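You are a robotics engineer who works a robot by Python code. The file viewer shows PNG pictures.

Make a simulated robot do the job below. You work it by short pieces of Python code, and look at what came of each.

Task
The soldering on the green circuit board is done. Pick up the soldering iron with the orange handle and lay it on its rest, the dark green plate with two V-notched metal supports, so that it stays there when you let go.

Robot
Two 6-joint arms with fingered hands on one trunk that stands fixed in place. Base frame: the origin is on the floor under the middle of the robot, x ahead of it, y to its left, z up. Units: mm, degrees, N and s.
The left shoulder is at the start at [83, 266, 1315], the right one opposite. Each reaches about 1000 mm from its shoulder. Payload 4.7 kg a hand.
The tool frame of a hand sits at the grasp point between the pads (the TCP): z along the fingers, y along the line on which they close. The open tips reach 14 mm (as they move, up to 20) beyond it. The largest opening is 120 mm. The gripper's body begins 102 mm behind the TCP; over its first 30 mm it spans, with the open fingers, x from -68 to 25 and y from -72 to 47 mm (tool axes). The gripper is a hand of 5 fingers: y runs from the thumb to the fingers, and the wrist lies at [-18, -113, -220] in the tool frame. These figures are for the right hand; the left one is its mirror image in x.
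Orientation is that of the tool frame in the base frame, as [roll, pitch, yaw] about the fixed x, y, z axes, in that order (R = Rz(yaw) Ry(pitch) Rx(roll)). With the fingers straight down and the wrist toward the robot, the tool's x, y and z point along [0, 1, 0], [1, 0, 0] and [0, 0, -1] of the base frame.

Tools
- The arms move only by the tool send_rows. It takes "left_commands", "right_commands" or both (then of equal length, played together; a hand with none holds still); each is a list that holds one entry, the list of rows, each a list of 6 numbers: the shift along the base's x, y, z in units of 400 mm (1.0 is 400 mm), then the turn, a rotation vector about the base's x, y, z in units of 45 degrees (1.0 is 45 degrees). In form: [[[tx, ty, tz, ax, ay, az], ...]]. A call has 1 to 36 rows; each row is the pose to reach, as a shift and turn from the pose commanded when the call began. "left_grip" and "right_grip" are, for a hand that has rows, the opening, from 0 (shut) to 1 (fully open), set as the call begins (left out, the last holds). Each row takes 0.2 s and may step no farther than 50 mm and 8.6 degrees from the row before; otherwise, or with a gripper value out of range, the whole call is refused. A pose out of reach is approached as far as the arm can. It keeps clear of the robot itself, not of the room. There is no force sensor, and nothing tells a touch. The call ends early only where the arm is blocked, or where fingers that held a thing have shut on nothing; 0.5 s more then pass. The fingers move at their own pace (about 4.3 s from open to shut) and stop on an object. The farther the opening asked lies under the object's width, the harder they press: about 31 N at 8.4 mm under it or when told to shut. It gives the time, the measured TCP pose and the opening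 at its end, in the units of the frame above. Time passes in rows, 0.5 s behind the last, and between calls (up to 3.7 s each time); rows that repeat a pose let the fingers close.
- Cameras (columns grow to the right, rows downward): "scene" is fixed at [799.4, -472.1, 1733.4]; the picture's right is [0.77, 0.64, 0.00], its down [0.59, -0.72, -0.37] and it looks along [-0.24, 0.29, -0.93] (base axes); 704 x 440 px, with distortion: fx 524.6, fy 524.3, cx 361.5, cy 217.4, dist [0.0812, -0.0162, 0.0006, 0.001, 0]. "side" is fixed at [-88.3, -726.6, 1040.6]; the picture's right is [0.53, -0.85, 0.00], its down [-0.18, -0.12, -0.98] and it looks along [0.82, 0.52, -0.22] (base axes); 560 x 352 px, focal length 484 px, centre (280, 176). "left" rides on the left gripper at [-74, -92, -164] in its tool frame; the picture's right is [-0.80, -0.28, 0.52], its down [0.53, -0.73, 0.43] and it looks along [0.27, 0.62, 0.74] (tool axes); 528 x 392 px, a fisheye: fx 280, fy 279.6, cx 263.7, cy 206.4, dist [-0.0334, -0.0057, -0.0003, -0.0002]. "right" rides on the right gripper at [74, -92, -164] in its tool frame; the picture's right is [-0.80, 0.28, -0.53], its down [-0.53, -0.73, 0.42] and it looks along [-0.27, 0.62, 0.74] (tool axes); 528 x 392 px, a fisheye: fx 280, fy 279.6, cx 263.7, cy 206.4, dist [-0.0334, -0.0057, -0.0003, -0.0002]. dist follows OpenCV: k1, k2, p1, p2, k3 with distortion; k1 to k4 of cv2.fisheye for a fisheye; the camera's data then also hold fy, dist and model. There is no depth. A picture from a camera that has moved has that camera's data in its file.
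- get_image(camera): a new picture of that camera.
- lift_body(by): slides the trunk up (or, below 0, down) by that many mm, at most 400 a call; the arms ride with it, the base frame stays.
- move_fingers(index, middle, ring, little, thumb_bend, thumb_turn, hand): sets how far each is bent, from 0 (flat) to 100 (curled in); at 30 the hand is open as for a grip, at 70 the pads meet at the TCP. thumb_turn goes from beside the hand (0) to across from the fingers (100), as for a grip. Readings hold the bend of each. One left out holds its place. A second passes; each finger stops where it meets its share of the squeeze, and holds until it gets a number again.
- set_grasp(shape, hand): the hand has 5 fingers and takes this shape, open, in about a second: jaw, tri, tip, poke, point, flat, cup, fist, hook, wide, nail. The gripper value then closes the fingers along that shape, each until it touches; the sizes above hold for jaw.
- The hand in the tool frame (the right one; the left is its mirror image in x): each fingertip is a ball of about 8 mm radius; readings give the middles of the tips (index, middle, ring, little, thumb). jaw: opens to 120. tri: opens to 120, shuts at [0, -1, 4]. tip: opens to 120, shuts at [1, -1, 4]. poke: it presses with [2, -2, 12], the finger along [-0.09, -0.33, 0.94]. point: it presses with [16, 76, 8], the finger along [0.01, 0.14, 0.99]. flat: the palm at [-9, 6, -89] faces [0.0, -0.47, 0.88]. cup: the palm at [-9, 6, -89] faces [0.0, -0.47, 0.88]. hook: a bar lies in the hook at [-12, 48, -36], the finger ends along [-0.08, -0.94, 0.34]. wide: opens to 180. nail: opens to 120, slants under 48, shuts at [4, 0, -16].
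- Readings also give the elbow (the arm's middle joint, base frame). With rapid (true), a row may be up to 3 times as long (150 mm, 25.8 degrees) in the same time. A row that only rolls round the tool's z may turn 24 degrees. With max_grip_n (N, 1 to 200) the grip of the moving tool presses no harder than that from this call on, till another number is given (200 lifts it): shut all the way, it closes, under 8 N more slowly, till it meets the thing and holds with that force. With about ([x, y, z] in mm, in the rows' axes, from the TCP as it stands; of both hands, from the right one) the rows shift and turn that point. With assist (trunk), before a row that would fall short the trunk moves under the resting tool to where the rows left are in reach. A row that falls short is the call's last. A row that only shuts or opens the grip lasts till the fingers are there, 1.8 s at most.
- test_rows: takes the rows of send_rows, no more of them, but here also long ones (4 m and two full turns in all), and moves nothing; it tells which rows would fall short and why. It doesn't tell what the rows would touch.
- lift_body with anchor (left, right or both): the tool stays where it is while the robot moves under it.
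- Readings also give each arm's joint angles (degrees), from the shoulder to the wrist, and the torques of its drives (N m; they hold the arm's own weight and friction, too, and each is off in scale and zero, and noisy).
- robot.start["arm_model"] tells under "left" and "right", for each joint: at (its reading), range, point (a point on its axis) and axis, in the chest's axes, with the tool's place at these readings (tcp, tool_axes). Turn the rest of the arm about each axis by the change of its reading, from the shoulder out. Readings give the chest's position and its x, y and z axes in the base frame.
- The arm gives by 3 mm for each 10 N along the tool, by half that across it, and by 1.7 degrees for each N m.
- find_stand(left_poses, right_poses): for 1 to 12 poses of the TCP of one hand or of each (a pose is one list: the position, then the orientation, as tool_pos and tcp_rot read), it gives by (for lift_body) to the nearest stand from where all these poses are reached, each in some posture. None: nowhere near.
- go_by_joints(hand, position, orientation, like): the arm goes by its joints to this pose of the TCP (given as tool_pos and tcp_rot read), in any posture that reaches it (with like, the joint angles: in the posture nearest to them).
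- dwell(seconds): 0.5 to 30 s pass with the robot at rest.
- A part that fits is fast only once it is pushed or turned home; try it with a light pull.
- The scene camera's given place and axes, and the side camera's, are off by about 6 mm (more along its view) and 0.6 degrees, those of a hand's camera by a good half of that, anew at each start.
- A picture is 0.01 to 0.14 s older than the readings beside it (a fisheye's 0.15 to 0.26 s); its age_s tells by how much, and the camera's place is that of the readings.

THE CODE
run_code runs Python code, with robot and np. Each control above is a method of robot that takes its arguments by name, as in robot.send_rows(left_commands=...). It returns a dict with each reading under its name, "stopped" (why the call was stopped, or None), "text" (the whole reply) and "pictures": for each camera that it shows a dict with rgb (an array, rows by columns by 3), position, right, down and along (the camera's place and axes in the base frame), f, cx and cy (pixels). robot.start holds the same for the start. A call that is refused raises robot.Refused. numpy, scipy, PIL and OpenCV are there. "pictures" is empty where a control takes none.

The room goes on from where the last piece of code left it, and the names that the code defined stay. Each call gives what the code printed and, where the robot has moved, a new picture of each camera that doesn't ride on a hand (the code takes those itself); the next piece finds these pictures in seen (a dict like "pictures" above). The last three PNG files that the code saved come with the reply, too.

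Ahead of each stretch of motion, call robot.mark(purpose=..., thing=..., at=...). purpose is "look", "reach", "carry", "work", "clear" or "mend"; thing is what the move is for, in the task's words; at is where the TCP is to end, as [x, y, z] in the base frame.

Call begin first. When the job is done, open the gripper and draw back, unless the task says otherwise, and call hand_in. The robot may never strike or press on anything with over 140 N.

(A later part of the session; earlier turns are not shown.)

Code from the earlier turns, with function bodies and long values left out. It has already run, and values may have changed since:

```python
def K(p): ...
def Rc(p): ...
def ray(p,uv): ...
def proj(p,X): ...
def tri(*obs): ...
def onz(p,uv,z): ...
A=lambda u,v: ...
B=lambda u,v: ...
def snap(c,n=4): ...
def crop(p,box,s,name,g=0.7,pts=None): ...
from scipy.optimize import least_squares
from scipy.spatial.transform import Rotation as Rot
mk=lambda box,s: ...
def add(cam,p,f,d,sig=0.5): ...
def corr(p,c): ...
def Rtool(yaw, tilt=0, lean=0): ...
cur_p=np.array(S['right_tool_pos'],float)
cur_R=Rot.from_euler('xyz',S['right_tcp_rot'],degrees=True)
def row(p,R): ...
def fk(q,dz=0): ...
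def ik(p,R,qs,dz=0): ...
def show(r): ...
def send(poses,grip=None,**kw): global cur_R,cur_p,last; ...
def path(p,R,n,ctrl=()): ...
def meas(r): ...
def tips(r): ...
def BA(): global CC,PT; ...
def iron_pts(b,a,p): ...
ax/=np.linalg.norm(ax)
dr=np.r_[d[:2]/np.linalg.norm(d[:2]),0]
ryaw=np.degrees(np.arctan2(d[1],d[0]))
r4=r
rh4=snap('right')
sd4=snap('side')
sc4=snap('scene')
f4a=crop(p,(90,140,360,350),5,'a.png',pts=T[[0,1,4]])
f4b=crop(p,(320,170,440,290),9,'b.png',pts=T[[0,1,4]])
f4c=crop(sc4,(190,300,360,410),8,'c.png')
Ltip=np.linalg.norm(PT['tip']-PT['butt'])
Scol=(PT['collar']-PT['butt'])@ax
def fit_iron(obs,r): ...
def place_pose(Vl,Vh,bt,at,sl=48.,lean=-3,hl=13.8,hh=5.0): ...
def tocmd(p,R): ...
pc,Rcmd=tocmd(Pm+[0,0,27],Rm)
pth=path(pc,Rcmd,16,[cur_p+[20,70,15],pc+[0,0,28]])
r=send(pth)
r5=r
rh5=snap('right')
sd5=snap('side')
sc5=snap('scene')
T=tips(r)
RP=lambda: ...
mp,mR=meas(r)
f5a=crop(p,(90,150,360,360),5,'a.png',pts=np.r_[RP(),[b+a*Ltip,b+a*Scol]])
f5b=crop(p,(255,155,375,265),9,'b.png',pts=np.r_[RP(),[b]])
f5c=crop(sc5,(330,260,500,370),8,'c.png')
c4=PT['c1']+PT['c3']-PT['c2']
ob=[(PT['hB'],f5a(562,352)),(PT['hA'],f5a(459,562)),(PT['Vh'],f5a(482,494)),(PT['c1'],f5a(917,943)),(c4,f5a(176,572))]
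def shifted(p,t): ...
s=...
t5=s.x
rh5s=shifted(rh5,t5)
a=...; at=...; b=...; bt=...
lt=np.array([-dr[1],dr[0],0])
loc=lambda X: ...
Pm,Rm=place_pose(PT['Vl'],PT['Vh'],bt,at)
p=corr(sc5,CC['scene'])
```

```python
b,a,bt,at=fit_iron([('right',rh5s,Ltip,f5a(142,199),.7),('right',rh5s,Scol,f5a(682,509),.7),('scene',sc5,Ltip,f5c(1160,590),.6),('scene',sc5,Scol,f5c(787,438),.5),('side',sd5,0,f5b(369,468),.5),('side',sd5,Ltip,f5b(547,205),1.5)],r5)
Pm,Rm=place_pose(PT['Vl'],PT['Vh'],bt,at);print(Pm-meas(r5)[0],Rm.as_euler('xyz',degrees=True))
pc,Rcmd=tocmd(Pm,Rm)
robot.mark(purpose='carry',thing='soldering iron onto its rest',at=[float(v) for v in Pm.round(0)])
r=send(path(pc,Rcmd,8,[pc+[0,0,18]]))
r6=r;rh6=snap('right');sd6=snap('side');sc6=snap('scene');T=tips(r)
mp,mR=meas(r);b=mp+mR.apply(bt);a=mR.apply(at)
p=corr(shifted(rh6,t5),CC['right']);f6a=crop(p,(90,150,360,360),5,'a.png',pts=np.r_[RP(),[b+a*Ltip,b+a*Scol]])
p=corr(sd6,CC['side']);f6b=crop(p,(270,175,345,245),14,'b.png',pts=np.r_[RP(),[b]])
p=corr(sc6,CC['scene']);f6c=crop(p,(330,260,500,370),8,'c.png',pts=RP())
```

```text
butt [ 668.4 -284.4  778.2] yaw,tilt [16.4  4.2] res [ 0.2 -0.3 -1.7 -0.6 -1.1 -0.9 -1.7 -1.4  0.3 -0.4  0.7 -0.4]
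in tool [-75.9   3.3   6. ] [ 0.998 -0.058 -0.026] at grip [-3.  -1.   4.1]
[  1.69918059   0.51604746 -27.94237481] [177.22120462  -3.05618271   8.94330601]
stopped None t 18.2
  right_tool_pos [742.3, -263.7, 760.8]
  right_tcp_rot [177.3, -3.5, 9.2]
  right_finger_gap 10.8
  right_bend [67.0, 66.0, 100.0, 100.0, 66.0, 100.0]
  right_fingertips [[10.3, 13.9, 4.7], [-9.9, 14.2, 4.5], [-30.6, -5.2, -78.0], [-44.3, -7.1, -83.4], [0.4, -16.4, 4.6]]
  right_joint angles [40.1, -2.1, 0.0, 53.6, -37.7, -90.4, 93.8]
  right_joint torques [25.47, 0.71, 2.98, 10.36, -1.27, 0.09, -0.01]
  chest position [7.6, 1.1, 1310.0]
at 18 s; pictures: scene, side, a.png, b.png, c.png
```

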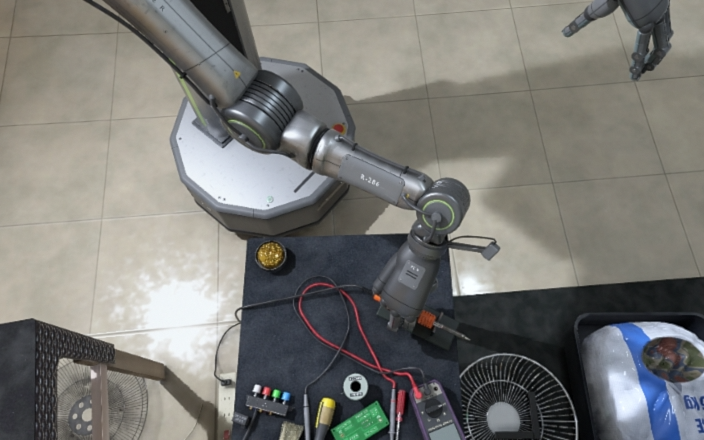

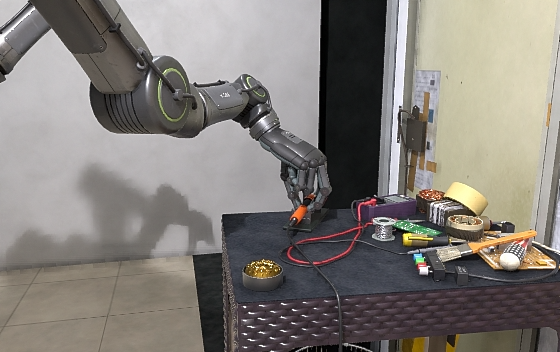

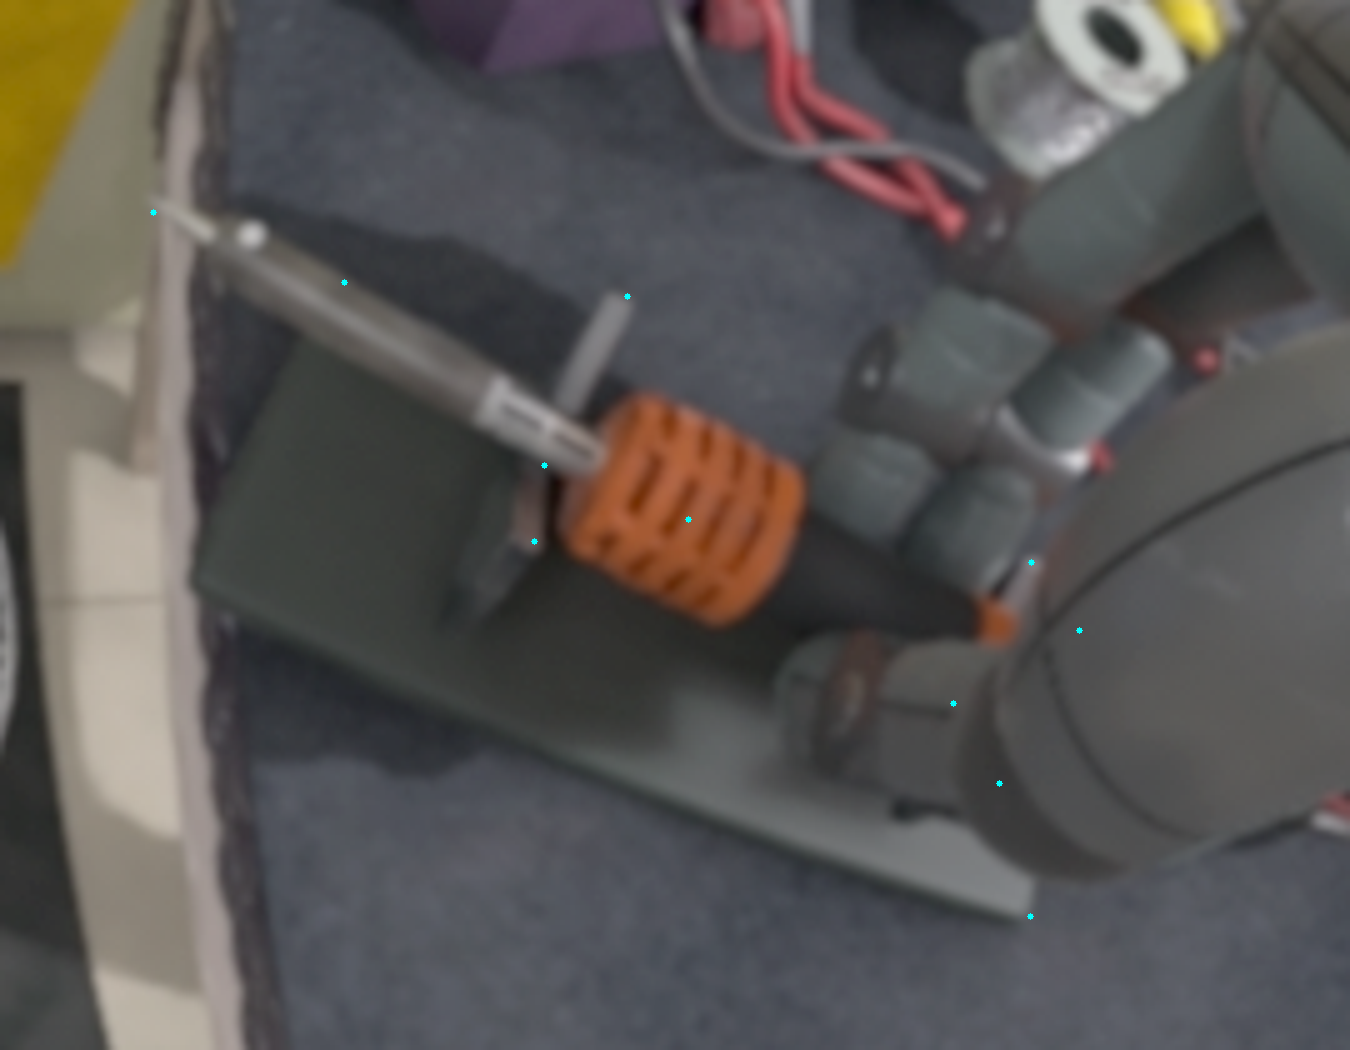

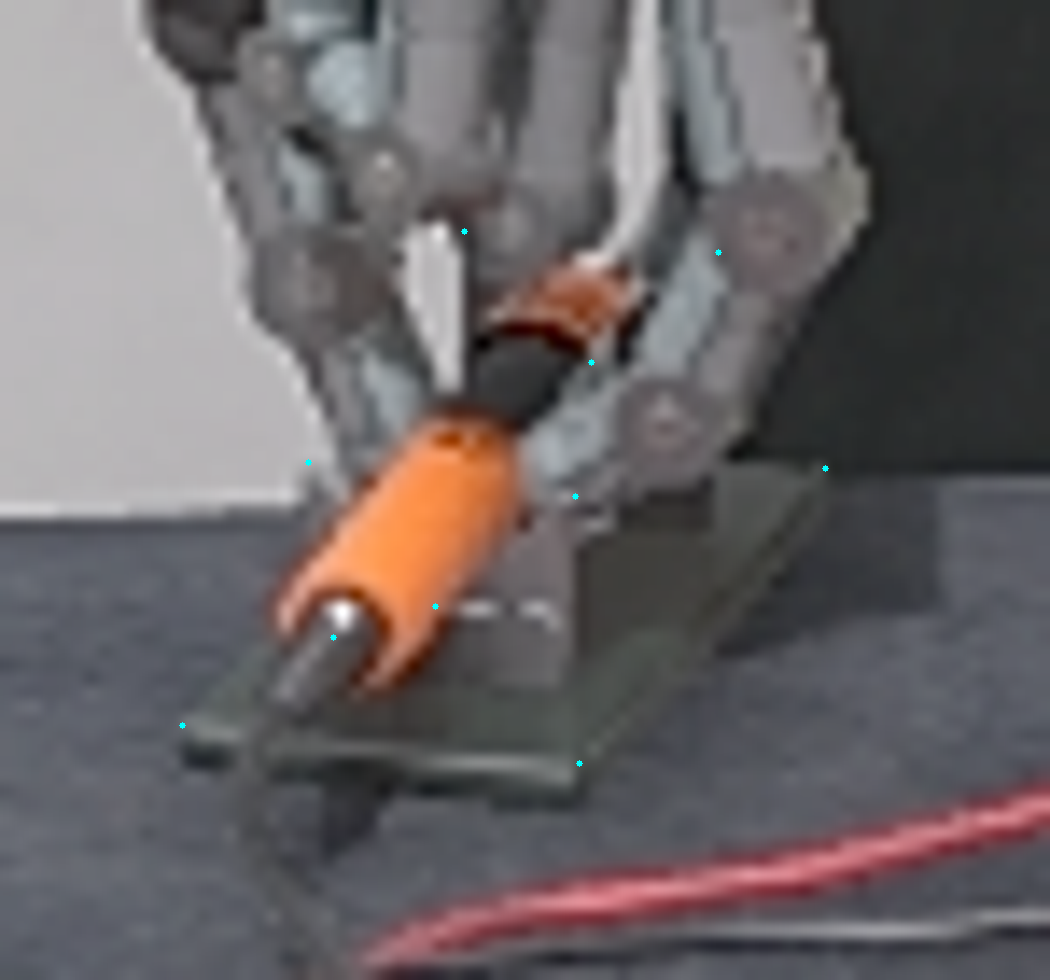

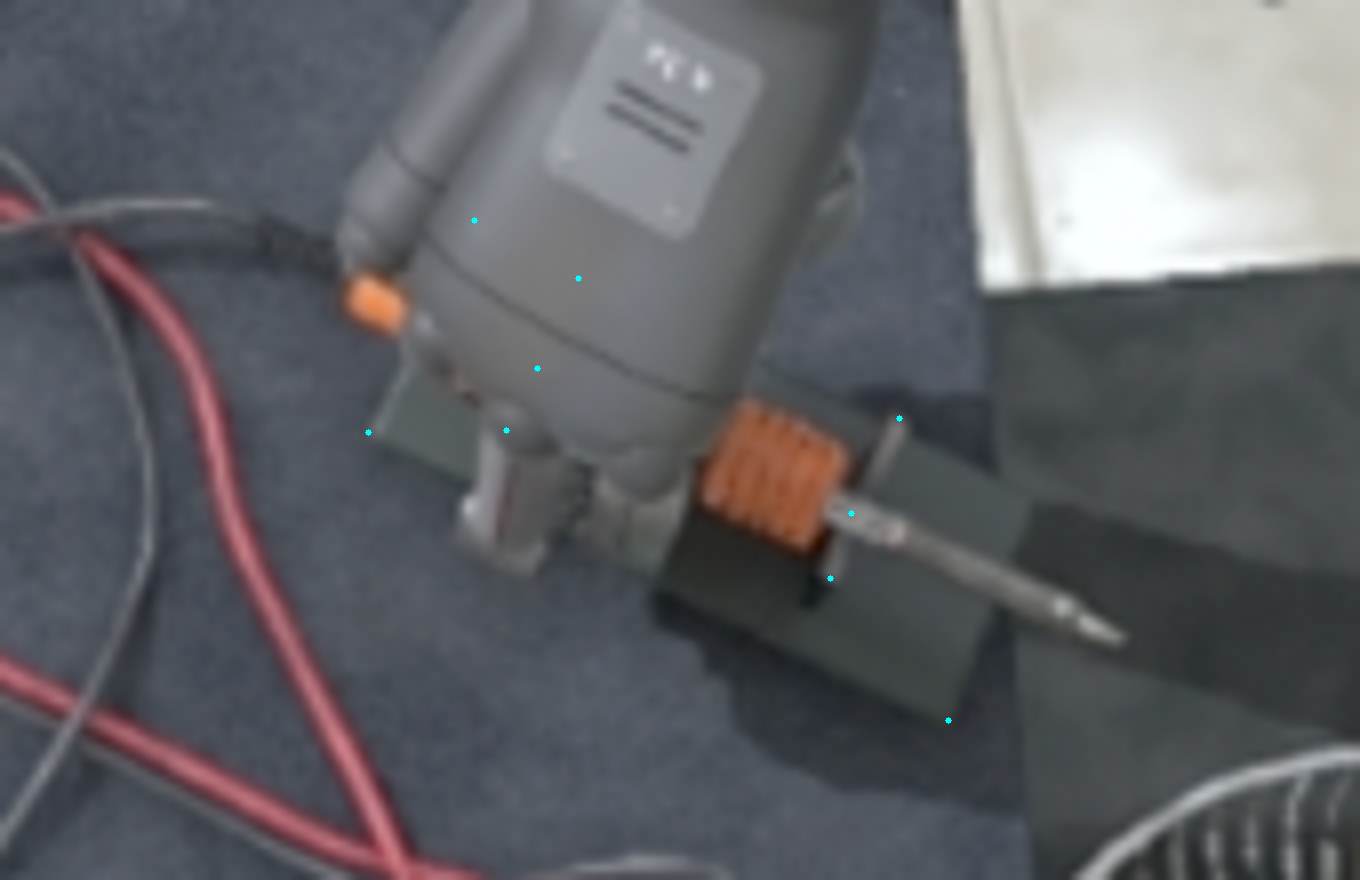

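```python
r=send(path(cur_p+[0,0,-1.6],cur_R,1))
robot.mark(purpose='clear',thing='soldering iron on its rest',at=[float(v) for v in meas(r)[0].round(0)])
r=send([(cur_p,cur_R)],grip=36/120)
r7=r;rh7=snap('right');sd7=snap('side');sc7=snap('scene');T=tips(r)
p=corr(shifted(rh7,t5),CC['right']);f7a=crop(p,(90,150,360,360),5,'a.png')
p=corr(sd7,CC['side']);f7b=crop(p,(270,175,345,245),14,'b.png',pts=np.r_[RP(),[b]])
p=corr(sc7,CC['scene']);f7c=crop(p,(330,260,500,370),8,'c.png',pts=RP())
```

```text
stopped None t 19.2
  right_tool_pos [742.5, -263.8, 757.5]
  right_tcp_rot [177.3, -3.5, 9.3]
  right_finger_gap 10.8
  right_bend [67.0, 66.0, 100.0, 100.0, 66.0, 100.0]
  right_fingertips [[9.9, 12.5, 4.9], [-9.9, 14.2, 4.5], [-30.6, -5.2, -78.0], [-44.3, -7.1, -83.4], [0.4, -16.4, 4.6]]
  right_joint angles [40.1, -2.1, 0.0, 53.4, -37.7, -90.2, 93.9]
  right_joint torques [25.88, 2.27, 3.08, 10.05, -1.12, 0.01, -0.01]
  chest position [7.5, 1.1, 1310.0]
stopped None t 21.0
  right_tool_pos [743.4, -264.7, 757.7]
  right_tcp_rot [177.3, -3.4, 9.1]
  right_finger_gap 35.6
  right_bend [58.0, 58.0, 96.0, 97.0, 58.0, 100.0]
  right_fingertips [[9.5, 26.2, 5.4], [-10.2, 27.4, 4.8], [-29.2, -9.4, -66.7], [-43.1, -8.3, -75.0], [0.3, -28.2, 4.0]]
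  right_joint angles [40.2, -2.0, 0.0, 53.1, -37.7, -90.2, 94.1]
  right_joint torques [25.45, 1.79, 3.03, 9.91, -1.21, -0.19, -0.13]
  chest position [7.7, 1.1, 1309.9]
at 21 s; pictures: scene, side, a.png, b.png, c.png
```

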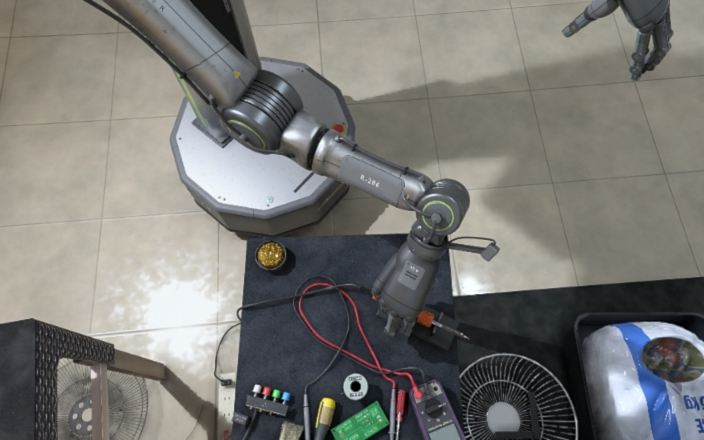

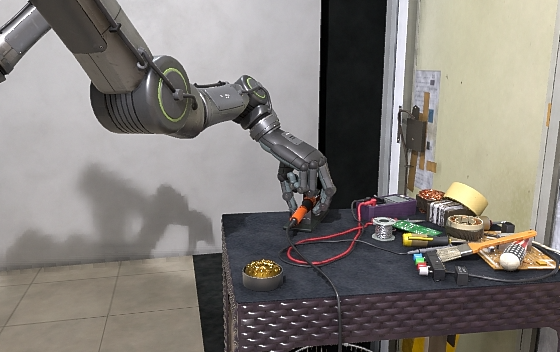

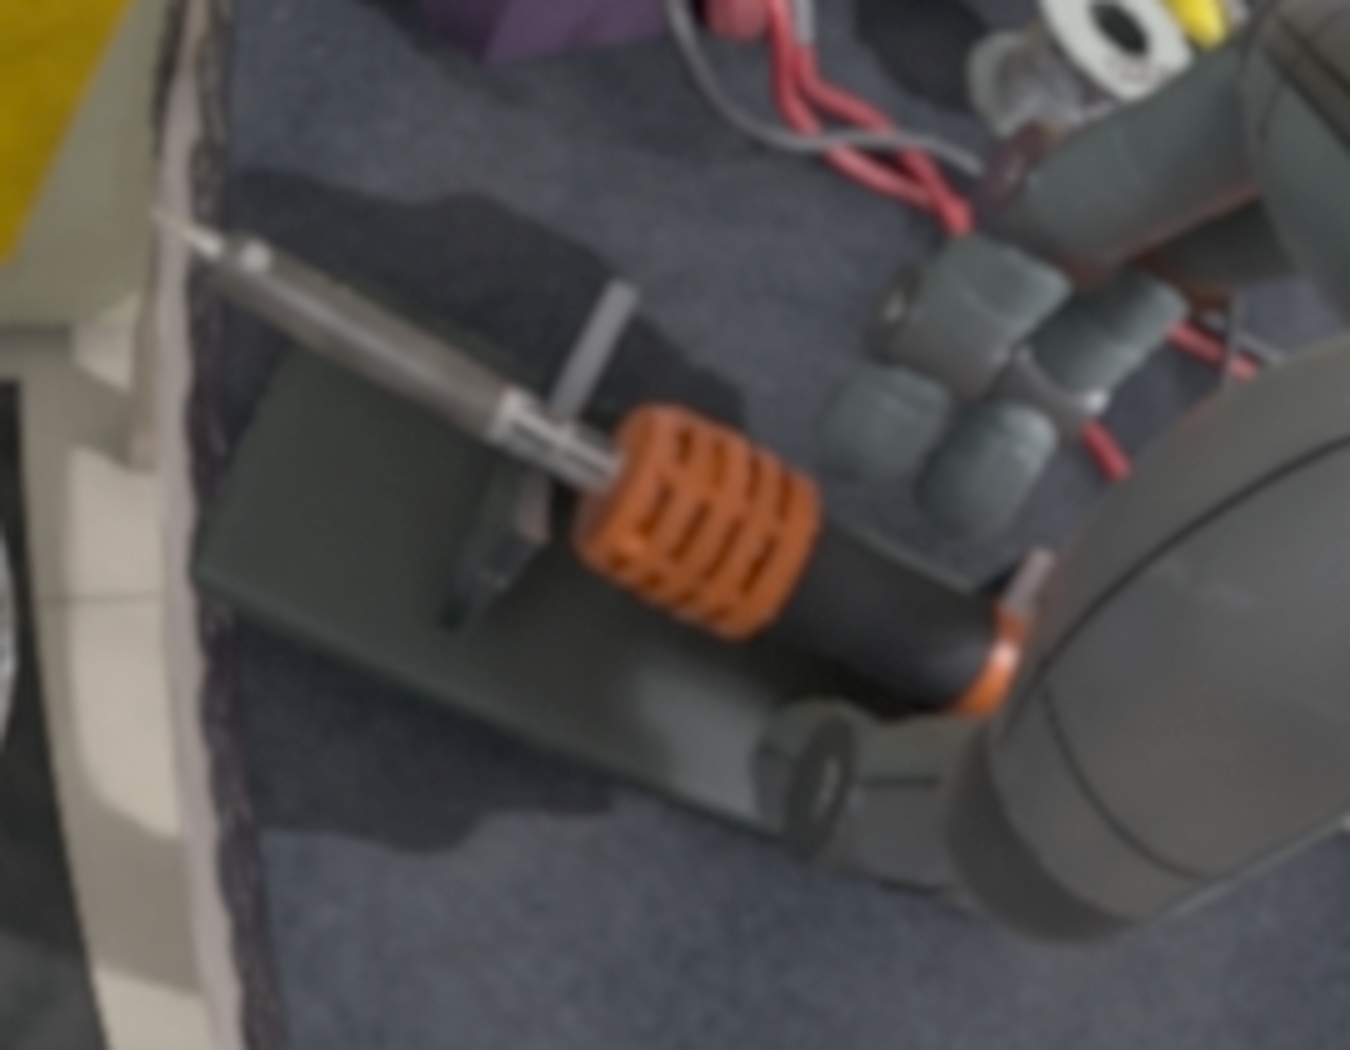

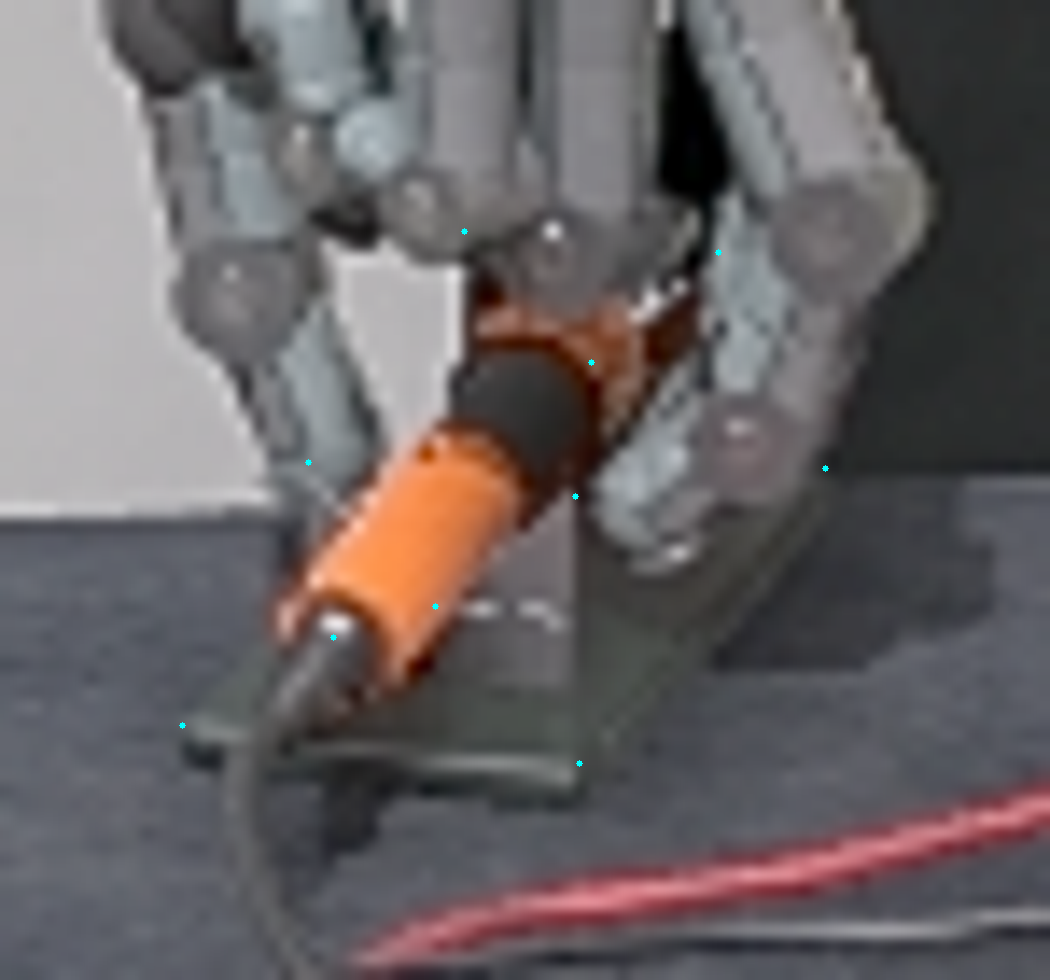

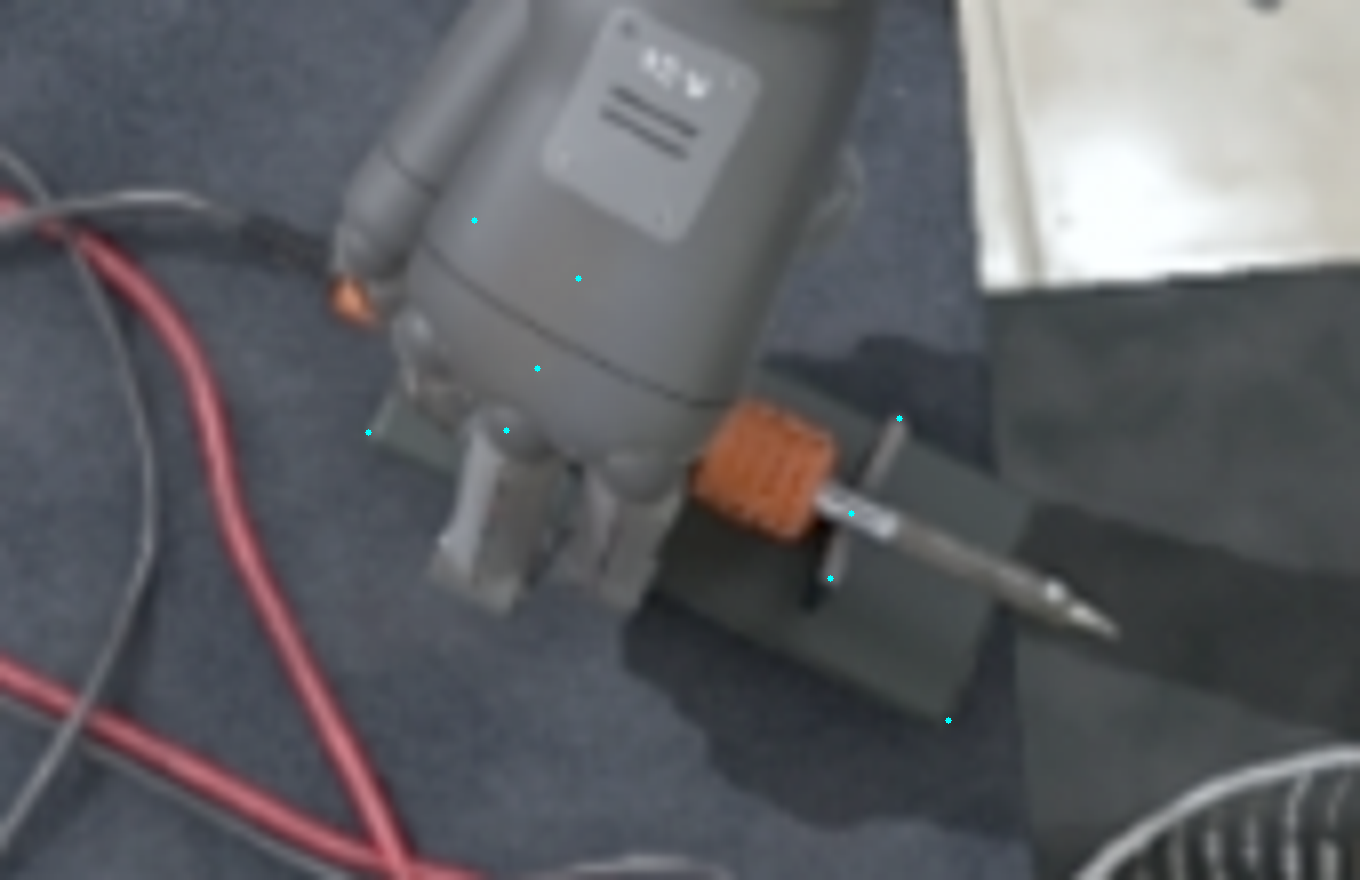

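```python
tgt=cur_p+[-110,-60,170]
pth=path(tgt,Rtool(30,0,0),13,[cur_p+[0,0,70],cur_p+[0,0,150]])
t=robot.test_rows(right_commands=[[row(*w) for w in pth]])['text'];print(t)
assert 'every row is in reach' in t
robot.mark(purpose='clear',thing='soldering iron on its rest',at=[float(v) for v in (tgt+meas(last)[0]-cur_p).round(0)])
r=send(pth,grip=1)
rh8=snap('right');sd8=snap('side');sc8=snap('scene')
crop(rh8,(0,0,528,392),2,'a.png')
p=corr(sd8,CC['side']);f8b=crop(p,(270,175,345,245),14,'b.png',pts=RP())
p=corr(sc8,CC['scene']);f8c=crop(p,(330,260,500,370),8,'c.png',pts=RP())
```

```text
every row is in reach
right fingertips at the last pose, as now bent (base frame): [[655.0, -341.0, 923.0], [638.0, -352.0, 923.0], [603.0, -331.0, 995.0], [591.0, -337.0, 1003.0], [619.0, -299.0, 924.0]]
stopped None t 24.2
  right_tool_pos [632.7, -322.1, 927.9]
  right_tcp_rot [179.7, 0.2, 29.7]
  right_finger_gap 113.3
  right_bend [31.0, 30.0, 95.0, 96.0, 34.0, 98.0]
  right_fingertips [[10.4, 63.9, 4.3], [-10.0, 68.2, 3.7], [-30.3, -8.0, -65.6], [-43.1, -9.2, -74.1], [0.2, -69.8, 2.2]]
  right_joint angles [27.9, 4.1, 0.0, 107.5, -31.4, -114.5, 48.8]
  right_joint torques [19.93, 3.38, 3.39, 9.12, -0.85, 0.45, -0.17]
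  chest position [7.2, 0.7, 1309.9]
at 24 s; pictures: scene, side, a.png, b.png, c.png
```

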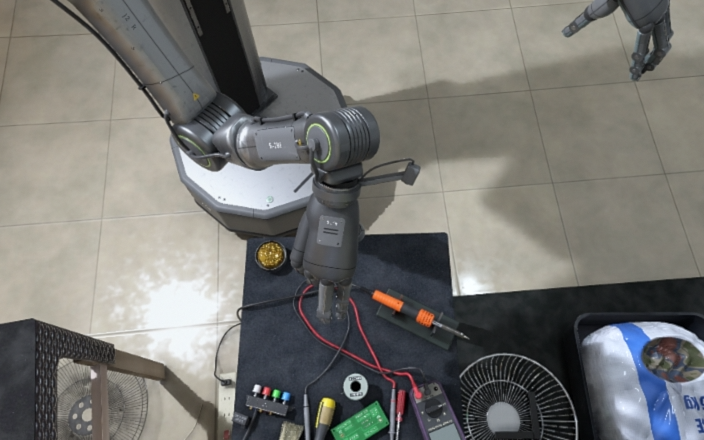

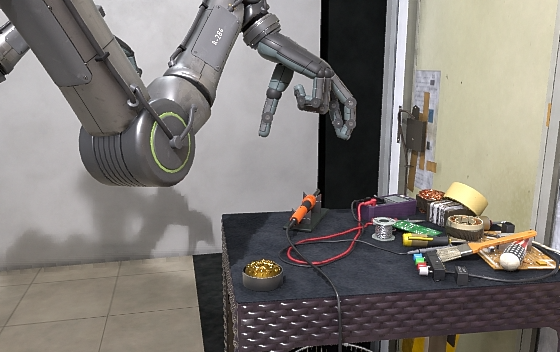

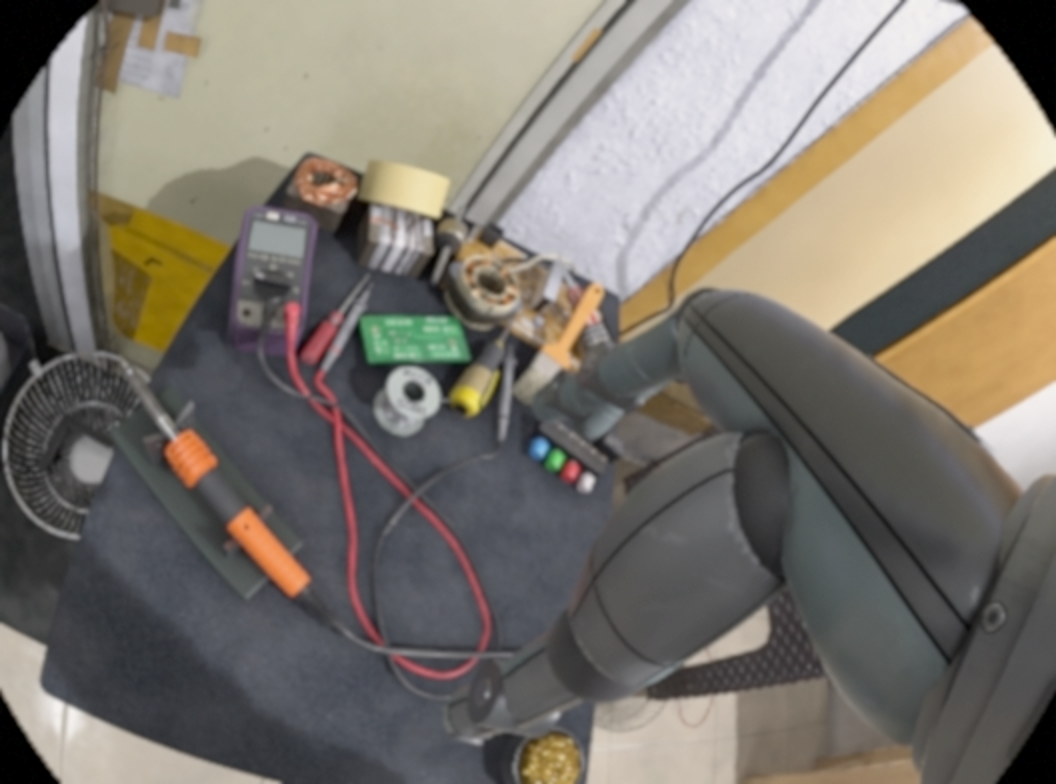

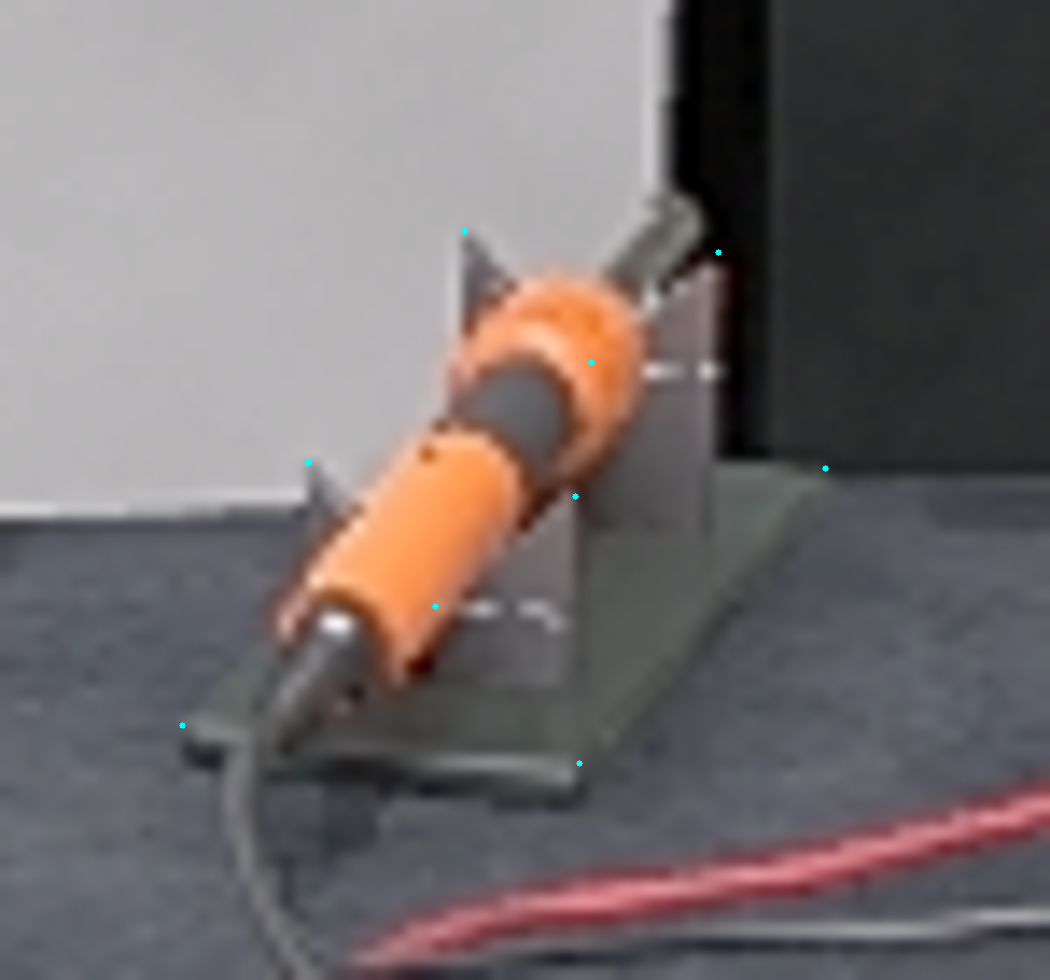

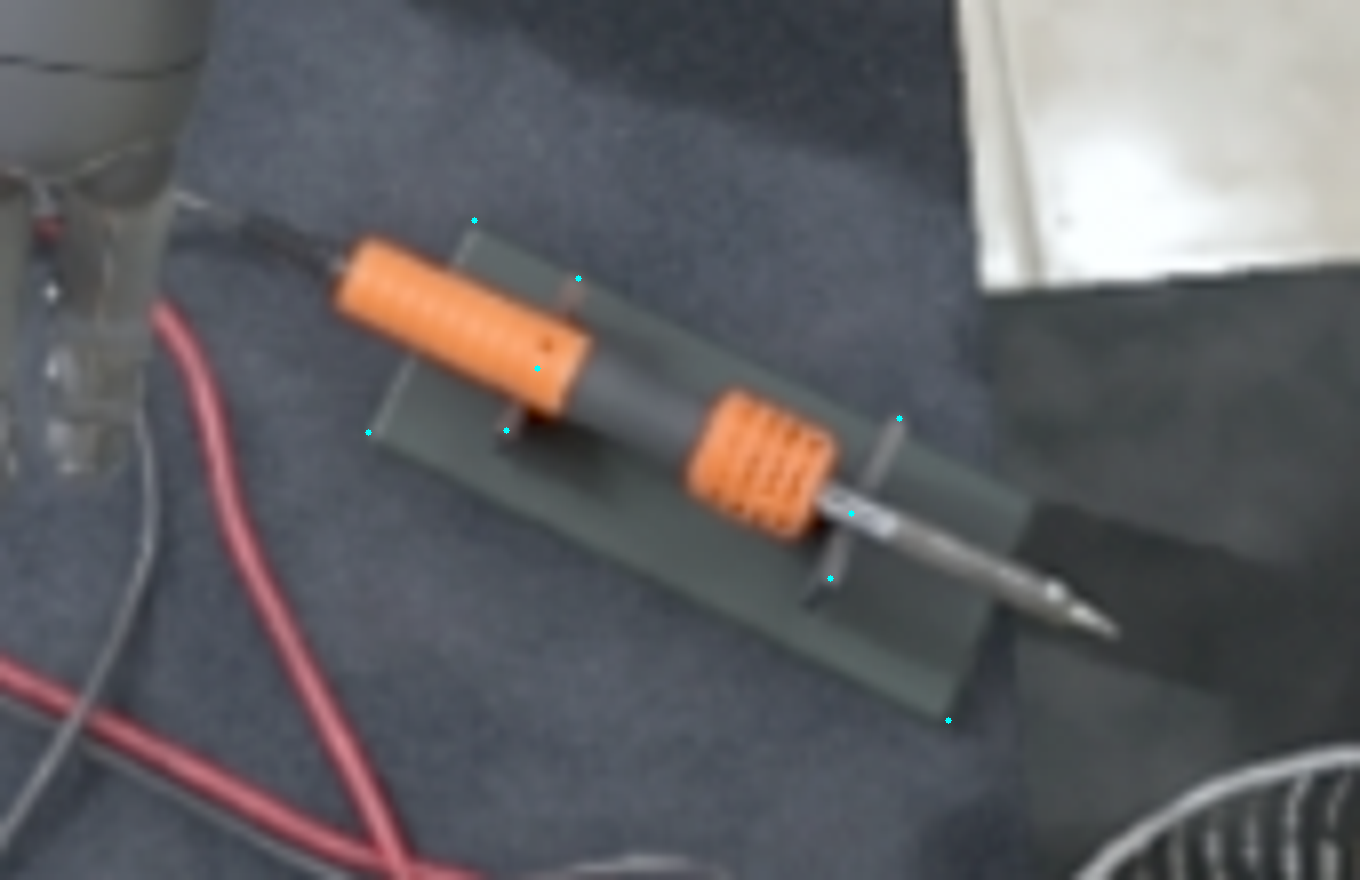

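Request:
hand_in()

```text
Handed in.
```

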